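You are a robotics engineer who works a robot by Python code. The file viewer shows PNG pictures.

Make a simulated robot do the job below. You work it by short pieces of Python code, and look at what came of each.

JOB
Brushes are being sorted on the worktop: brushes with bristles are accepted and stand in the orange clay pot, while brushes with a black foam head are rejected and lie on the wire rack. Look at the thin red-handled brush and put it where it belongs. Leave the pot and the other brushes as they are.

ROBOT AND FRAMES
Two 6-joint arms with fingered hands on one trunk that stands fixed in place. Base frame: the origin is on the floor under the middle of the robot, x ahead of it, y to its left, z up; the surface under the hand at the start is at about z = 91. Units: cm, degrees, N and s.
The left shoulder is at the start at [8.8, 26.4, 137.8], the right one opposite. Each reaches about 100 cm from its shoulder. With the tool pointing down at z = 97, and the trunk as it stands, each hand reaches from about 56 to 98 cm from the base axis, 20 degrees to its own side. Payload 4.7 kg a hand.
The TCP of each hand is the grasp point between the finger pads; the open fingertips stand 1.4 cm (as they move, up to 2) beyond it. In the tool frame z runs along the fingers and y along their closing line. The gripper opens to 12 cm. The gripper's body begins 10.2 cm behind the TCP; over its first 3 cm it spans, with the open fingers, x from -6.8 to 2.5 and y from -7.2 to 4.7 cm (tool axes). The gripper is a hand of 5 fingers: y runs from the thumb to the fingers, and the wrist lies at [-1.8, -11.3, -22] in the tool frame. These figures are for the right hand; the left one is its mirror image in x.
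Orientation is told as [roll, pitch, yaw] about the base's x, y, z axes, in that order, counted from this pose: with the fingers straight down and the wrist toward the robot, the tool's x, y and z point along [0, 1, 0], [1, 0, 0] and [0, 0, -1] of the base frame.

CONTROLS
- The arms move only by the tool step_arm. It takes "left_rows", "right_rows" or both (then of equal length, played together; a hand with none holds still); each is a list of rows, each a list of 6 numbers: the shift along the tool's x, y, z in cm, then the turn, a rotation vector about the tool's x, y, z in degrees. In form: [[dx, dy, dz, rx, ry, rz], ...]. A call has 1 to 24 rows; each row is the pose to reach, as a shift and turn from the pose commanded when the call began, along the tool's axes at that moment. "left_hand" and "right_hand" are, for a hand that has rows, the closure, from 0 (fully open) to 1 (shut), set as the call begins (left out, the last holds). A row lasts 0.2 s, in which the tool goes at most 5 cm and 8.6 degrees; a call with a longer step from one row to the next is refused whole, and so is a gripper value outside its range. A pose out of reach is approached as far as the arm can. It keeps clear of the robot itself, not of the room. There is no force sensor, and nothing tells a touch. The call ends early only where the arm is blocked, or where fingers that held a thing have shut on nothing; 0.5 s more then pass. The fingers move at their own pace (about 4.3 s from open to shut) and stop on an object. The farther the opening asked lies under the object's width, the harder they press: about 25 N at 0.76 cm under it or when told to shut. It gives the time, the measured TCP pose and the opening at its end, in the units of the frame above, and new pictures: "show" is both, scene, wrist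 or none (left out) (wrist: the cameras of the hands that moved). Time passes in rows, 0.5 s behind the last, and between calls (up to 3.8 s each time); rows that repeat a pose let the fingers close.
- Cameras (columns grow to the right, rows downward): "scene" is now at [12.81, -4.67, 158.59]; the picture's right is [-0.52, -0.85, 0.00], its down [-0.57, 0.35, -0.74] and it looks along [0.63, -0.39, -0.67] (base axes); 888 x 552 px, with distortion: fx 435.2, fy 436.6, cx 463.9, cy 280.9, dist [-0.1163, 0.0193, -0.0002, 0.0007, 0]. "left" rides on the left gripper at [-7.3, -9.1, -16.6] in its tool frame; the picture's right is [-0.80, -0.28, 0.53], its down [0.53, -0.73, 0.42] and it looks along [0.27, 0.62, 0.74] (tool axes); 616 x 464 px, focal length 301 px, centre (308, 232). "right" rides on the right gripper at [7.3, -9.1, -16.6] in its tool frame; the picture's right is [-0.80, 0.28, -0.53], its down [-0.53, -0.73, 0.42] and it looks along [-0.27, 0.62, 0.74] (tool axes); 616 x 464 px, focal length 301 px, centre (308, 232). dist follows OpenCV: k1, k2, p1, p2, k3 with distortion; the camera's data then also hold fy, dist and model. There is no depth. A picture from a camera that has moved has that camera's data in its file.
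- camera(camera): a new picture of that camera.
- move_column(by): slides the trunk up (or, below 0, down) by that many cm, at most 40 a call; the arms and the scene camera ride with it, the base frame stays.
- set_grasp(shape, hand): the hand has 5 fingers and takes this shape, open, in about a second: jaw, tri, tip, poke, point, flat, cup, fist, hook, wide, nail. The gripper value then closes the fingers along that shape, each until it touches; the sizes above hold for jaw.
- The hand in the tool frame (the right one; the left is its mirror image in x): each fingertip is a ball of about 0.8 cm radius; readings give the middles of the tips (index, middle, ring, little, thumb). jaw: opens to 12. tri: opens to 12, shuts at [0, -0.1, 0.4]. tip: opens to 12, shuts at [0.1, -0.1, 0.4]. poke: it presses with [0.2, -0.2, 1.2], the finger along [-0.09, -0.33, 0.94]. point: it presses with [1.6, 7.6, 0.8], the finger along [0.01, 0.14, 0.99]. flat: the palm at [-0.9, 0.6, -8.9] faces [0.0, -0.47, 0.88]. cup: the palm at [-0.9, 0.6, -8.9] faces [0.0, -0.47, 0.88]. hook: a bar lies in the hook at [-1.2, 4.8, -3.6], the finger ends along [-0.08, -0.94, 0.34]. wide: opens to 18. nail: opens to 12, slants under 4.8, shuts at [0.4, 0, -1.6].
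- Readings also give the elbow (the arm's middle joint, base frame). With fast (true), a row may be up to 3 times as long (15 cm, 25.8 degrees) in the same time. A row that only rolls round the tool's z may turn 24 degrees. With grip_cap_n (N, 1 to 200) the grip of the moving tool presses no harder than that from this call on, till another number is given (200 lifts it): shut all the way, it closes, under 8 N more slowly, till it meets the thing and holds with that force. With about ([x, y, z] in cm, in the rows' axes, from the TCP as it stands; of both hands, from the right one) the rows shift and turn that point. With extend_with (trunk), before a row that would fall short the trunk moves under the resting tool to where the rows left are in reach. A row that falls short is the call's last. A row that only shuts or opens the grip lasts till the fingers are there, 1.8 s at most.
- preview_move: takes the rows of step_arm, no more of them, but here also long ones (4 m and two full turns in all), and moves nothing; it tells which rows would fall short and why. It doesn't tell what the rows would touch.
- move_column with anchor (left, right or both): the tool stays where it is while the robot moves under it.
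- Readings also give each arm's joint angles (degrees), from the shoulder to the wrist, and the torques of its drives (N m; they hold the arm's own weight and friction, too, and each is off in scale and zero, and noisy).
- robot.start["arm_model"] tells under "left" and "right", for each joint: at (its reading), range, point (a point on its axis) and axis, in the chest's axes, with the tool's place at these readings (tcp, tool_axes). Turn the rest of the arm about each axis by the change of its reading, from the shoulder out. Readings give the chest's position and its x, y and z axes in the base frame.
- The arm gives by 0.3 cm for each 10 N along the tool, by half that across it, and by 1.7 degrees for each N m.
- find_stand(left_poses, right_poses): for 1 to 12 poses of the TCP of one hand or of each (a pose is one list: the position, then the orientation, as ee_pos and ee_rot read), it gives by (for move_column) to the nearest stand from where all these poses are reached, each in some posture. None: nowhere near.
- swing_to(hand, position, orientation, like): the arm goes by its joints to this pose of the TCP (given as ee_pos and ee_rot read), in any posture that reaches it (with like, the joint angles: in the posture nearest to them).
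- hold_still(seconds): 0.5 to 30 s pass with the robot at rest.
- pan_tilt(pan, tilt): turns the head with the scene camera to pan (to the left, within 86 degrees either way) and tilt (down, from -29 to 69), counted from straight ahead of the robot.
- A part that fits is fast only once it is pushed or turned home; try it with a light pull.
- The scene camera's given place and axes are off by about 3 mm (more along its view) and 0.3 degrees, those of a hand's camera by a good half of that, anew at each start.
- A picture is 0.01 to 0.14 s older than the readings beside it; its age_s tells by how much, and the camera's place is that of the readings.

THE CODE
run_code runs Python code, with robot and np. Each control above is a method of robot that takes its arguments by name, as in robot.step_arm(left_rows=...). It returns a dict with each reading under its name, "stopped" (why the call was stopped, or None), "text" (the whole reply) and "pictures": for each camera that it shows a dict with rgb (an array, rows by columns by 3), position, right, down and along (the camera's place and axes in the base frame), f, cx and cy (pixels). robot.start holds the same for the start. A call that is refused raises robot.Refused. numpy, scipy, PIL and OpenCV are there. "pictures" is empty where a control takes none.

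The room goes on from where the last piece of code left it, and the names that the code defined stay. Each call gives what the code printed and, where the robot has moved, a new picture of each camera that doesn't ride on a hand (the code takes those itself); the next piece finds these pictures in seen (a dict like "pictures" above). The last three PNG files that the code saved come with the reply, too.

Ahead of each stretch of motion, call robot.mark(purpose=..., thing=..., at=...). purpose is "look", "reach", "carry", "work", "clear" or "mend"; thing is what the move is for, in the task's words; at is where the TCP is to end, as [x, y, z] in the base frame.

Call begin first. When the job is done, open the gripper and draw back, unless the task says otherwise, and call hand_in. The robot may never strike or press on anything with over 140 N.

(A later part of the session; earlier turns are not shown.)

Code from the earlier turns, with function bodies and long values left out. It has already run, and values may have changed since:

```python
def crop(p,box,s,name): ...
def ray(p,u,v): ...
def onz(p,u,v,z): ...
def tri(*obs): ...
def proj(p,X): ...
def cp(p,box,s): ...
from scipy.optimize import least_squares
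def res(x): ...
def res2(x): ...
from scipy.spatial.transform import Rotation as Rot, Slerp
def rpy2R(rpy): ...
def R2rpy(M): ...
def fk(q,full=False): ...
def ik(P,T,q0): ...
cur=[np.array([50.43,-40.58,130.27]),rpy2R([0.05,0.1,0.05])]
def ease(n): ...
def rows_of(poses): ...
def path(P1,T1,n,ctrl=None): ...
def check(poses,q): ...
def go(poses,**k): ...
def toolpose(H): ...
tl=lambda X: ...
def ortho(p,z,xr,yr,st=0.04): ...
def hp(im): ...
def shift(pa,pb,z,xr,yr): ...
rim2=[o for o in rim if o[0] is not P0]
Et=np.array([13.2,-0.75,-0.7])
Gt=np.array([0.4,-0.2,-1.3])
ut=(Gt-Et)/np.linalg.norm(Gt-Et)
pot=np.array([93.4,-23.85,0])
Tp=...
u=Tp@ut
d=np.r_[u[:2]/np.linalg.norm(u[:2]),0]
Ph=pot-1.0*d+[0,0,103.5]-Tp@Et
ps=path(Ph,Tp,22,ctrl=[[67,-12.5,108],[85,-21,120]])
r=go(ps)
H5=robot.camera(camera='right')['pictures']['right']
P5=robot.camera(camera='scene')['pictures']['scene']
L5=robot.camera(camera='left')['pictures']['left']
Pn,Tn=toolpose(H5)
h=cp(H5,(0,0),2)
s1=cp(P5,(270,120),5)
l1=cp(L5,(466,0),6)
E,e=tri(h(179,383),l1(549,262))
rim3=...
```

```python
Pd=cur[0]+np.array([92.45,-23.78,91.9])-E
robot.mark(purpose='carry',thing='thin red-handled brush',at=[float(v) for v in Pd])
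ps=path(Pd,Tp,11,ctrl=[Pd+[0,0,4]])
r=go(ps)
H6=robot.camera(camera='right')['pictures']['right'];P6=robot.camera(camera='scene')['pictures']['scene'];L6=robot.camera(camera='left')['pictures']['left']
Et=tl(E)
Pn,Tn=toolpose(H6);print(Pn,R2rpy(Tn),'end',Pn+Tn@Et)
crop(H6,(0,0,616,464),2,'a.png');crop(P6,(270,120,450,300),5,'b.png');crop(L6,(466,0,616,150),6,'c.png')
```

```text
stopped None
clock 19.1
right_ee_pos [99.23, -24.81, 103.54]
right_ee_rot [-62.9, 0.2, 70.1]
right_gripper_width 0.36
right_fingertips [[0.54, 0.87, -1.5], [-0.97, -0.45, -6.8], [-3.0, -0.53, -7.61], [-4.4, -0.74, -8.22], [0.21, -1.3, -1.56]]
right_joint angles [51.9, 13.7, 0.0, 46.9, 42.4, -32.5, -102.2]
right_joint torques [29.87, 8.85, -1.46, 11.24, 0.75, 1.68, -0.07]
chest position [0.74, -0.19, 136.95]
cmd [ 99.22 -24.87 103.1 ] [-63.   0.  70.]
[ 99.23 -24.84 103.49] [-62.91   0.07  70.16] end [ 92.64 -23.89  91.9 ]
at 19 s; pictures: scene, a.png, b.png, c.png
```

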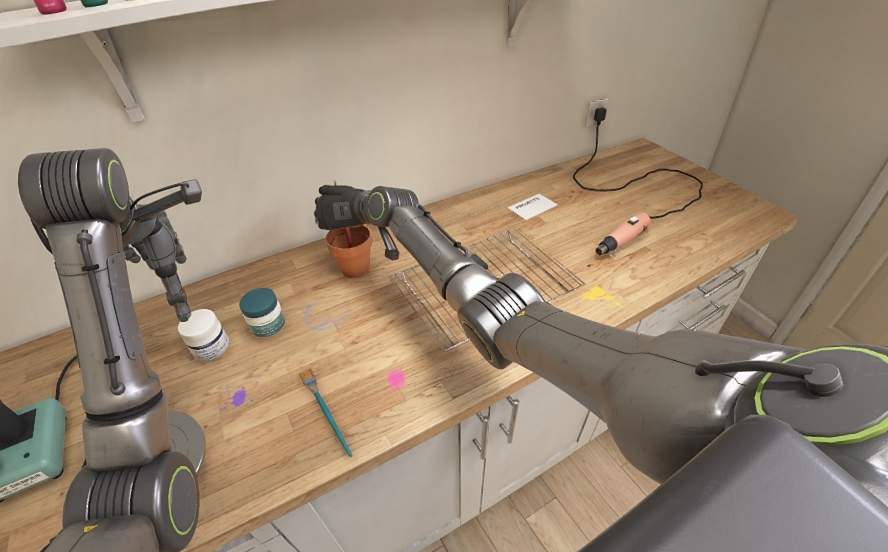

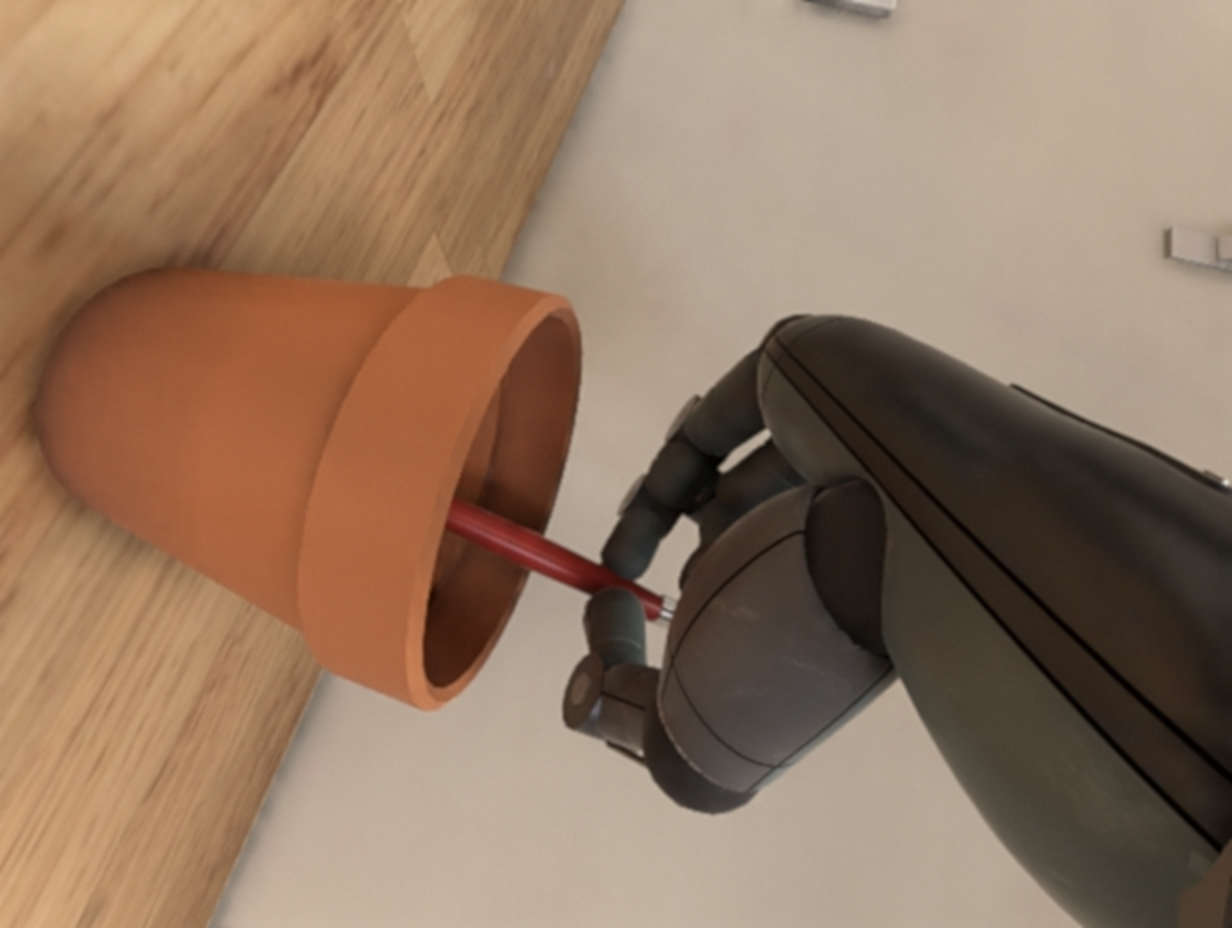

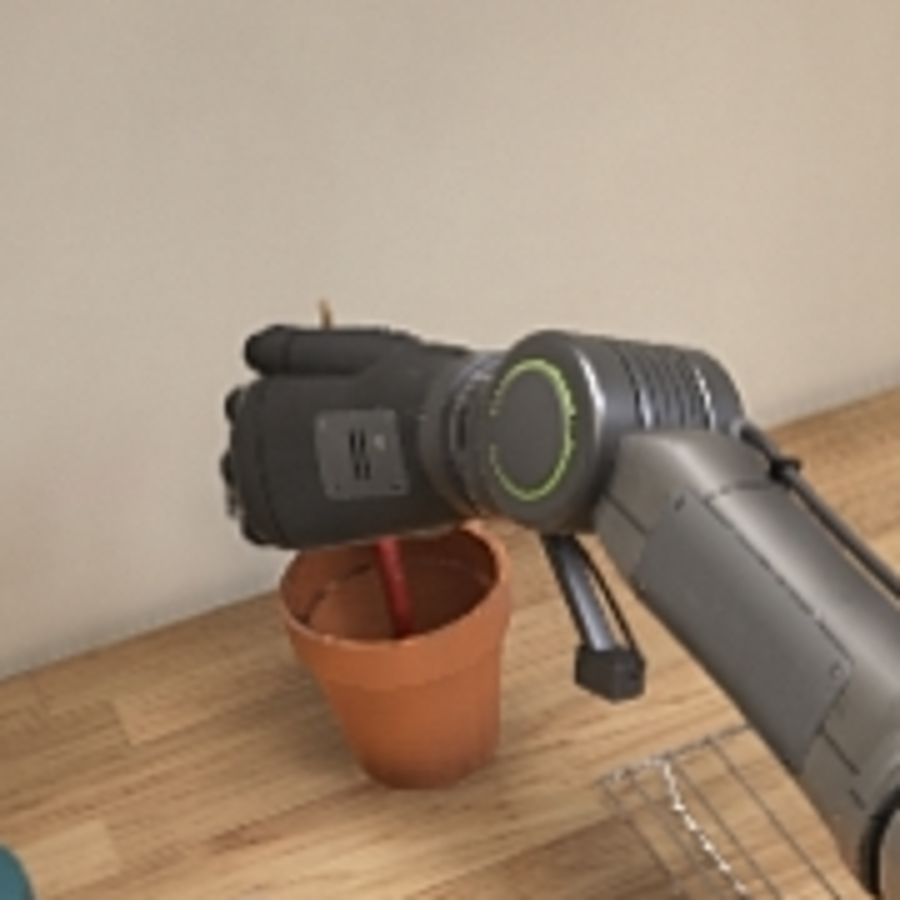

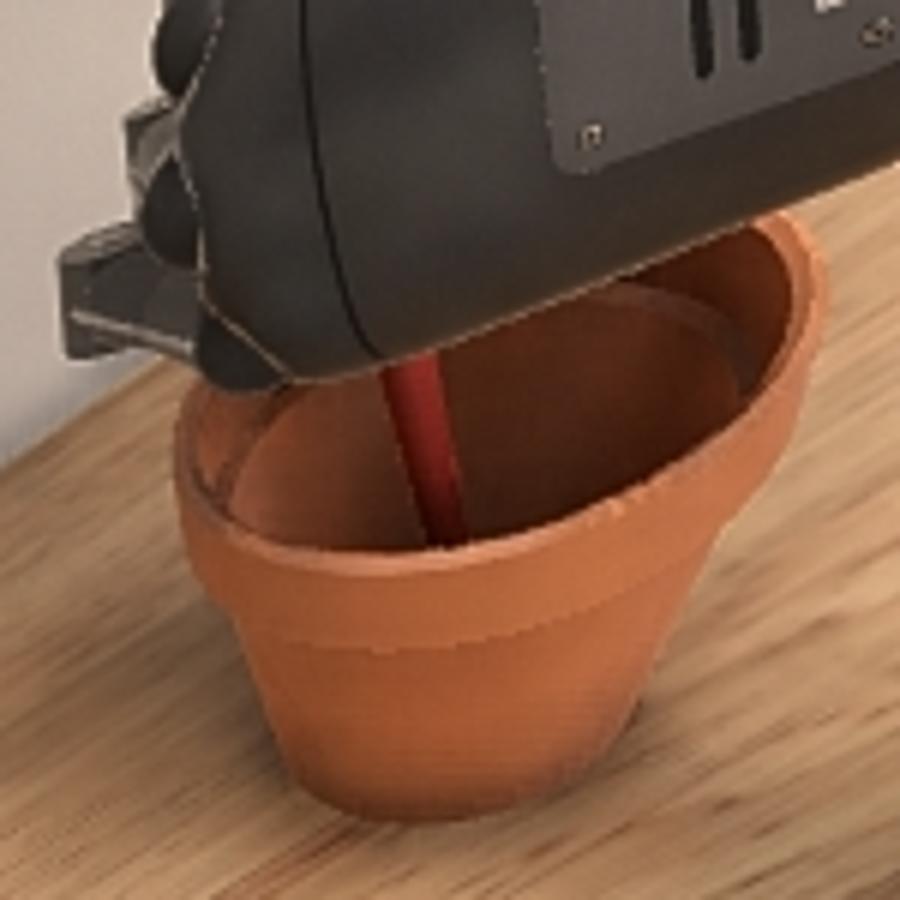

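```python
Pr=cur[0]+np.array([-0.05,0,-0.2])
robot.mark(purpose='clear',thing='thin red-handled brush',at=[float(v) for v in Pr])
r=go([(Pr,Tp)]*4,right_hand=0.68)
H7=robot.camera(camera='right')['pictures']['right'];P7=robot.camera(camera='scene')['pictures']['scene']
crop(H7,(0,0,616,464),2,'a.png');crop(P7,(270,120,450,300),5,'b.png')
```

```text
stopped None
clock 20.5
right_ee_pos [99.12, -24.89, 103.1]
right_ee_rot [-62.9, 0.2, 70.1]
right_gripper_width 3.79
right_fingertips [[0.24, 2.61, -1.48], [-1.01, -0.49, -5.67], [-3.02, -1.0, -6.91], [-4.25, -0.84, -7.7], [0.23, -2.91, -1.54]]
right_joint angles [51.9, 13.7, 0.0, 46.5, 42.8, -32.2, -102.8]
right_joint torques [30.77, 9.37, -1.03, 10.9, 0.79, 1.58, -0.02]
chest position [0.73, -0.19, 136.95]
cmd [ 99.17 -24.87 102.9 ] [-63.   0.  70.]
at 21 s; pictures: scene, a.png, b.png
```

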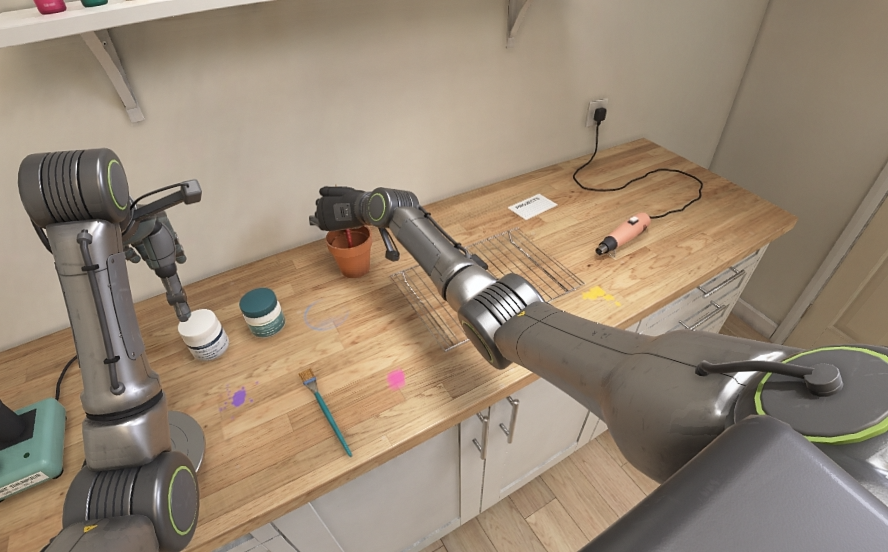

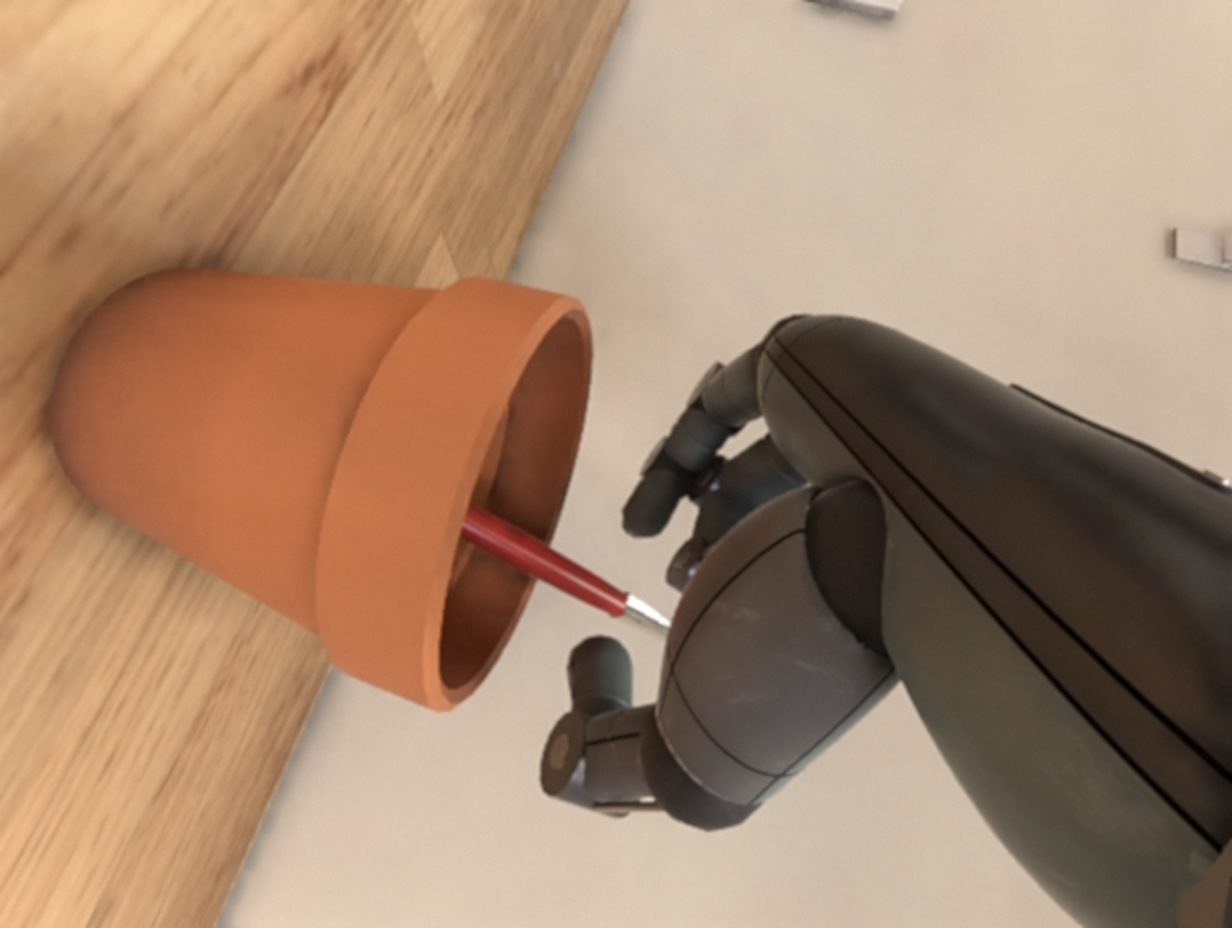

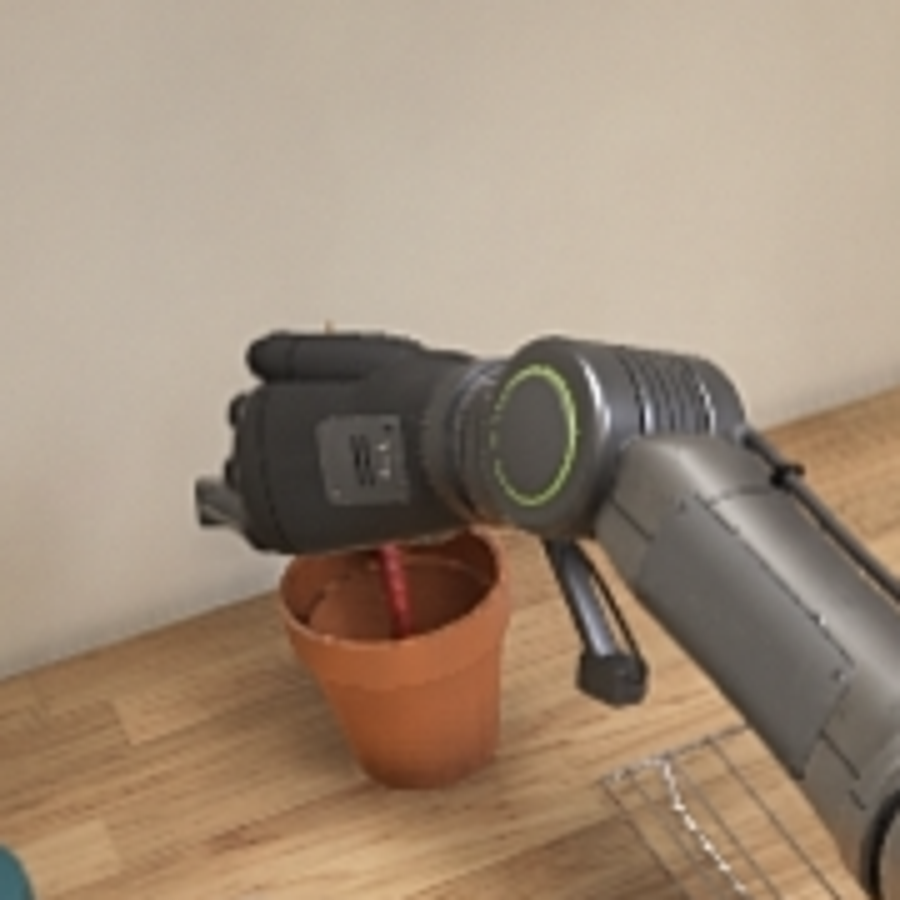

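```python
Pe=np.array([80,-30,118.])
ps=path(Pe,Tp,14,ctrl=[cur[0]-10*Tp[:,2]+[0,0,2]])
pv=robot.preview_move(right_rows=rows_of(ps))['text'];print(pv)
if 'every row is in reach' in pv:
    robot.mark(purpose='clear',thing='thin red-handled brush',at=[float(v) for v in Pe])
    r=go(ps,right_hand=0.0)
    H8=robot.camera(camera='right')['pictures']['right'];P8=robot.camera(camera='scene')['pictures']['scene'];L8=robot.camera(camera='left')['pictures']['left']
    crop(H8,(0,0,616,464),2,'a.png');crop(P8,(270,140,430,300),5,'b.png');crop(L8,(466,0,616,150),6,'c.png')
```

```text
every row is in reach
right fingertips at the last pose, as now bent (base frame): [[79.4, -26.9, 118.8], [75.3, -28.8, 121.8], [75.1, -29.1, 124.1], [74.9, -29.1, 125.6], [77.4, -32.1, 118.9]]
stopped None
clock 23.8
right_ee_pos [79.91, -29.87, 118.31]
right_ee_rot [-62.9, 0.1, 70.1]
right_gripper_width 11.03
right_fingertips [[-0.01, 6.84, 0.33], [-1.06, -0.49, -5.59], [-2.97, -0.75, -6.62], [-4.31, -1.05, -7.38], [-0.02, -6.95, 0.3]]
right_joint angles [35.1, 25.3, 0.0, 107.3, 33.2, -69.1, -70.4]
right_joint torques [22.2, 10.59, -1.52, 8.24, 0.25, 1.7, 0.04]
chest position [0.69, -0.17, 136.8]
cmd [ 80. -30. 118.] [-63.  -0.  70.]
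at 24 s; pictures: scene, a.png, b.png, c.png
```

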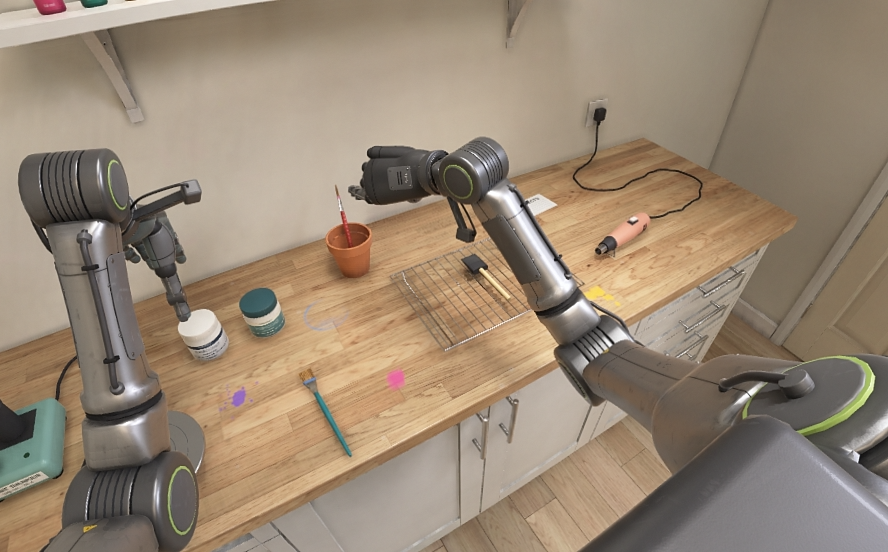

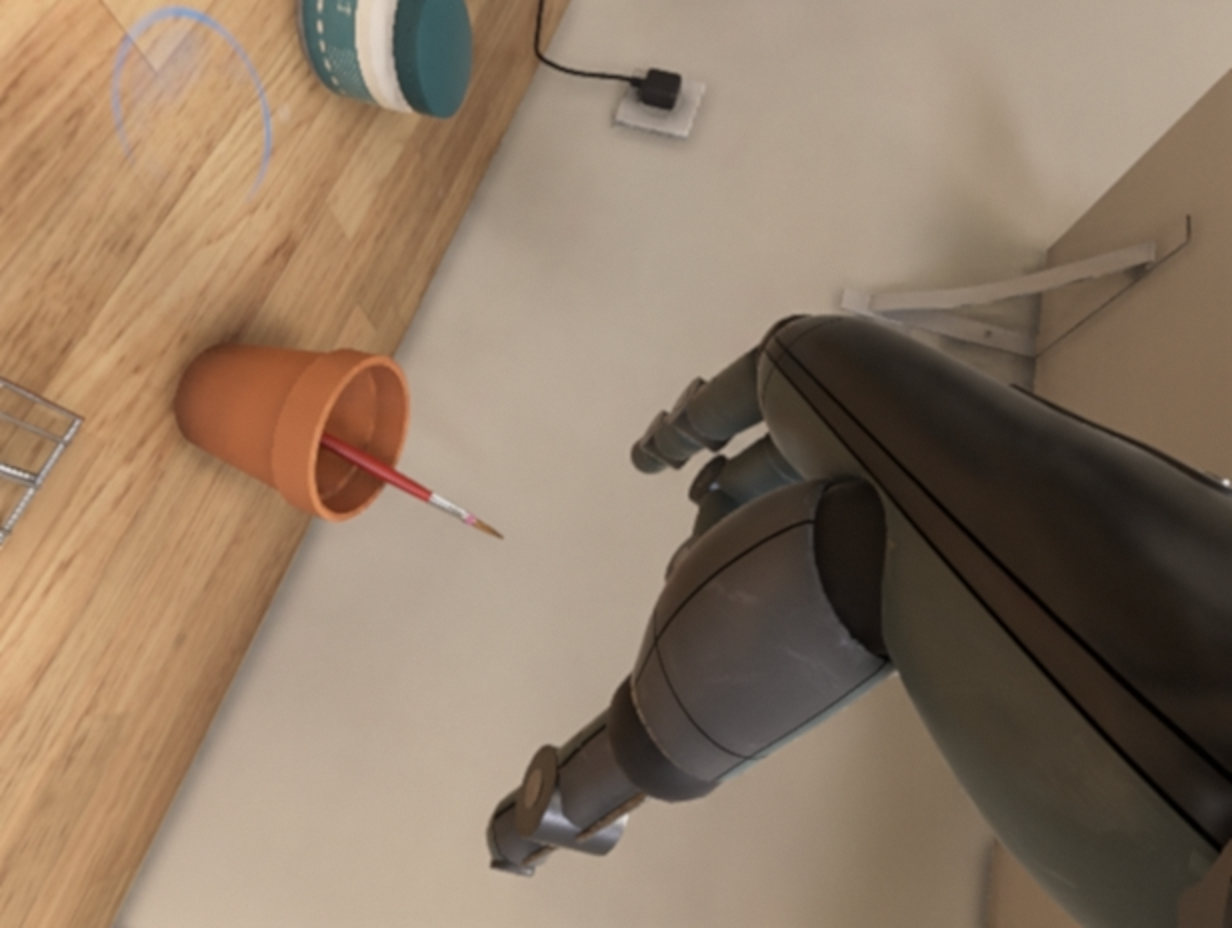

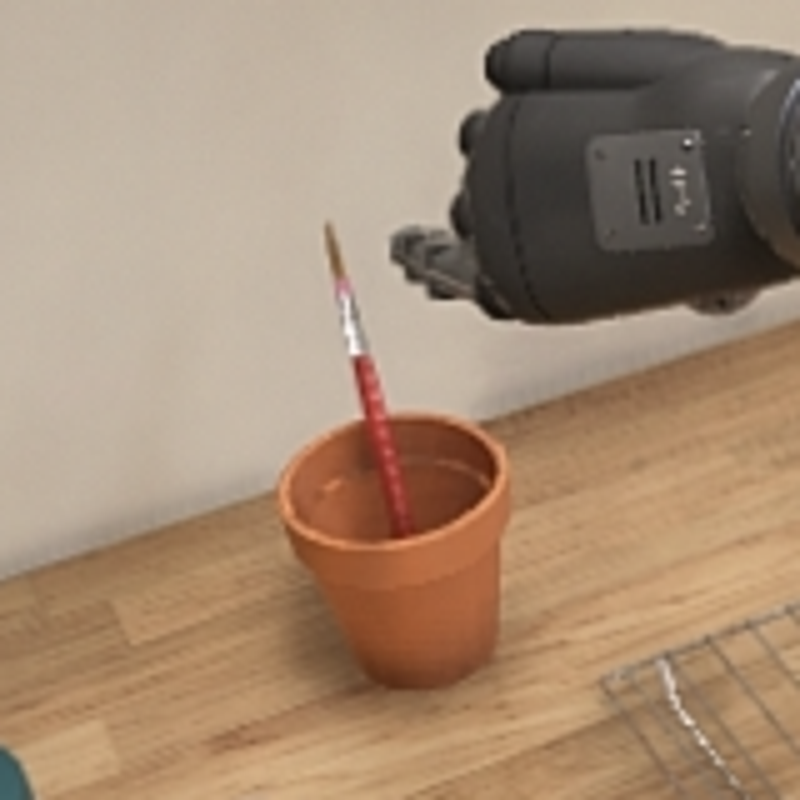

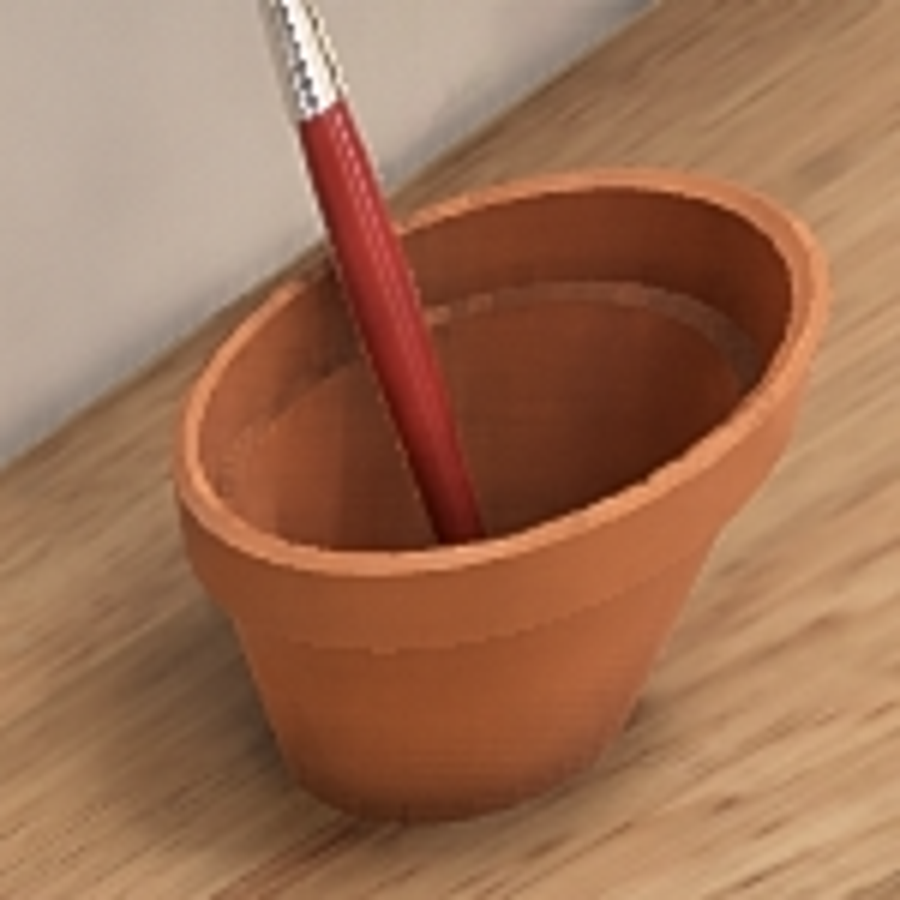

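Request:
hand_in()

```text
Handed in.
```

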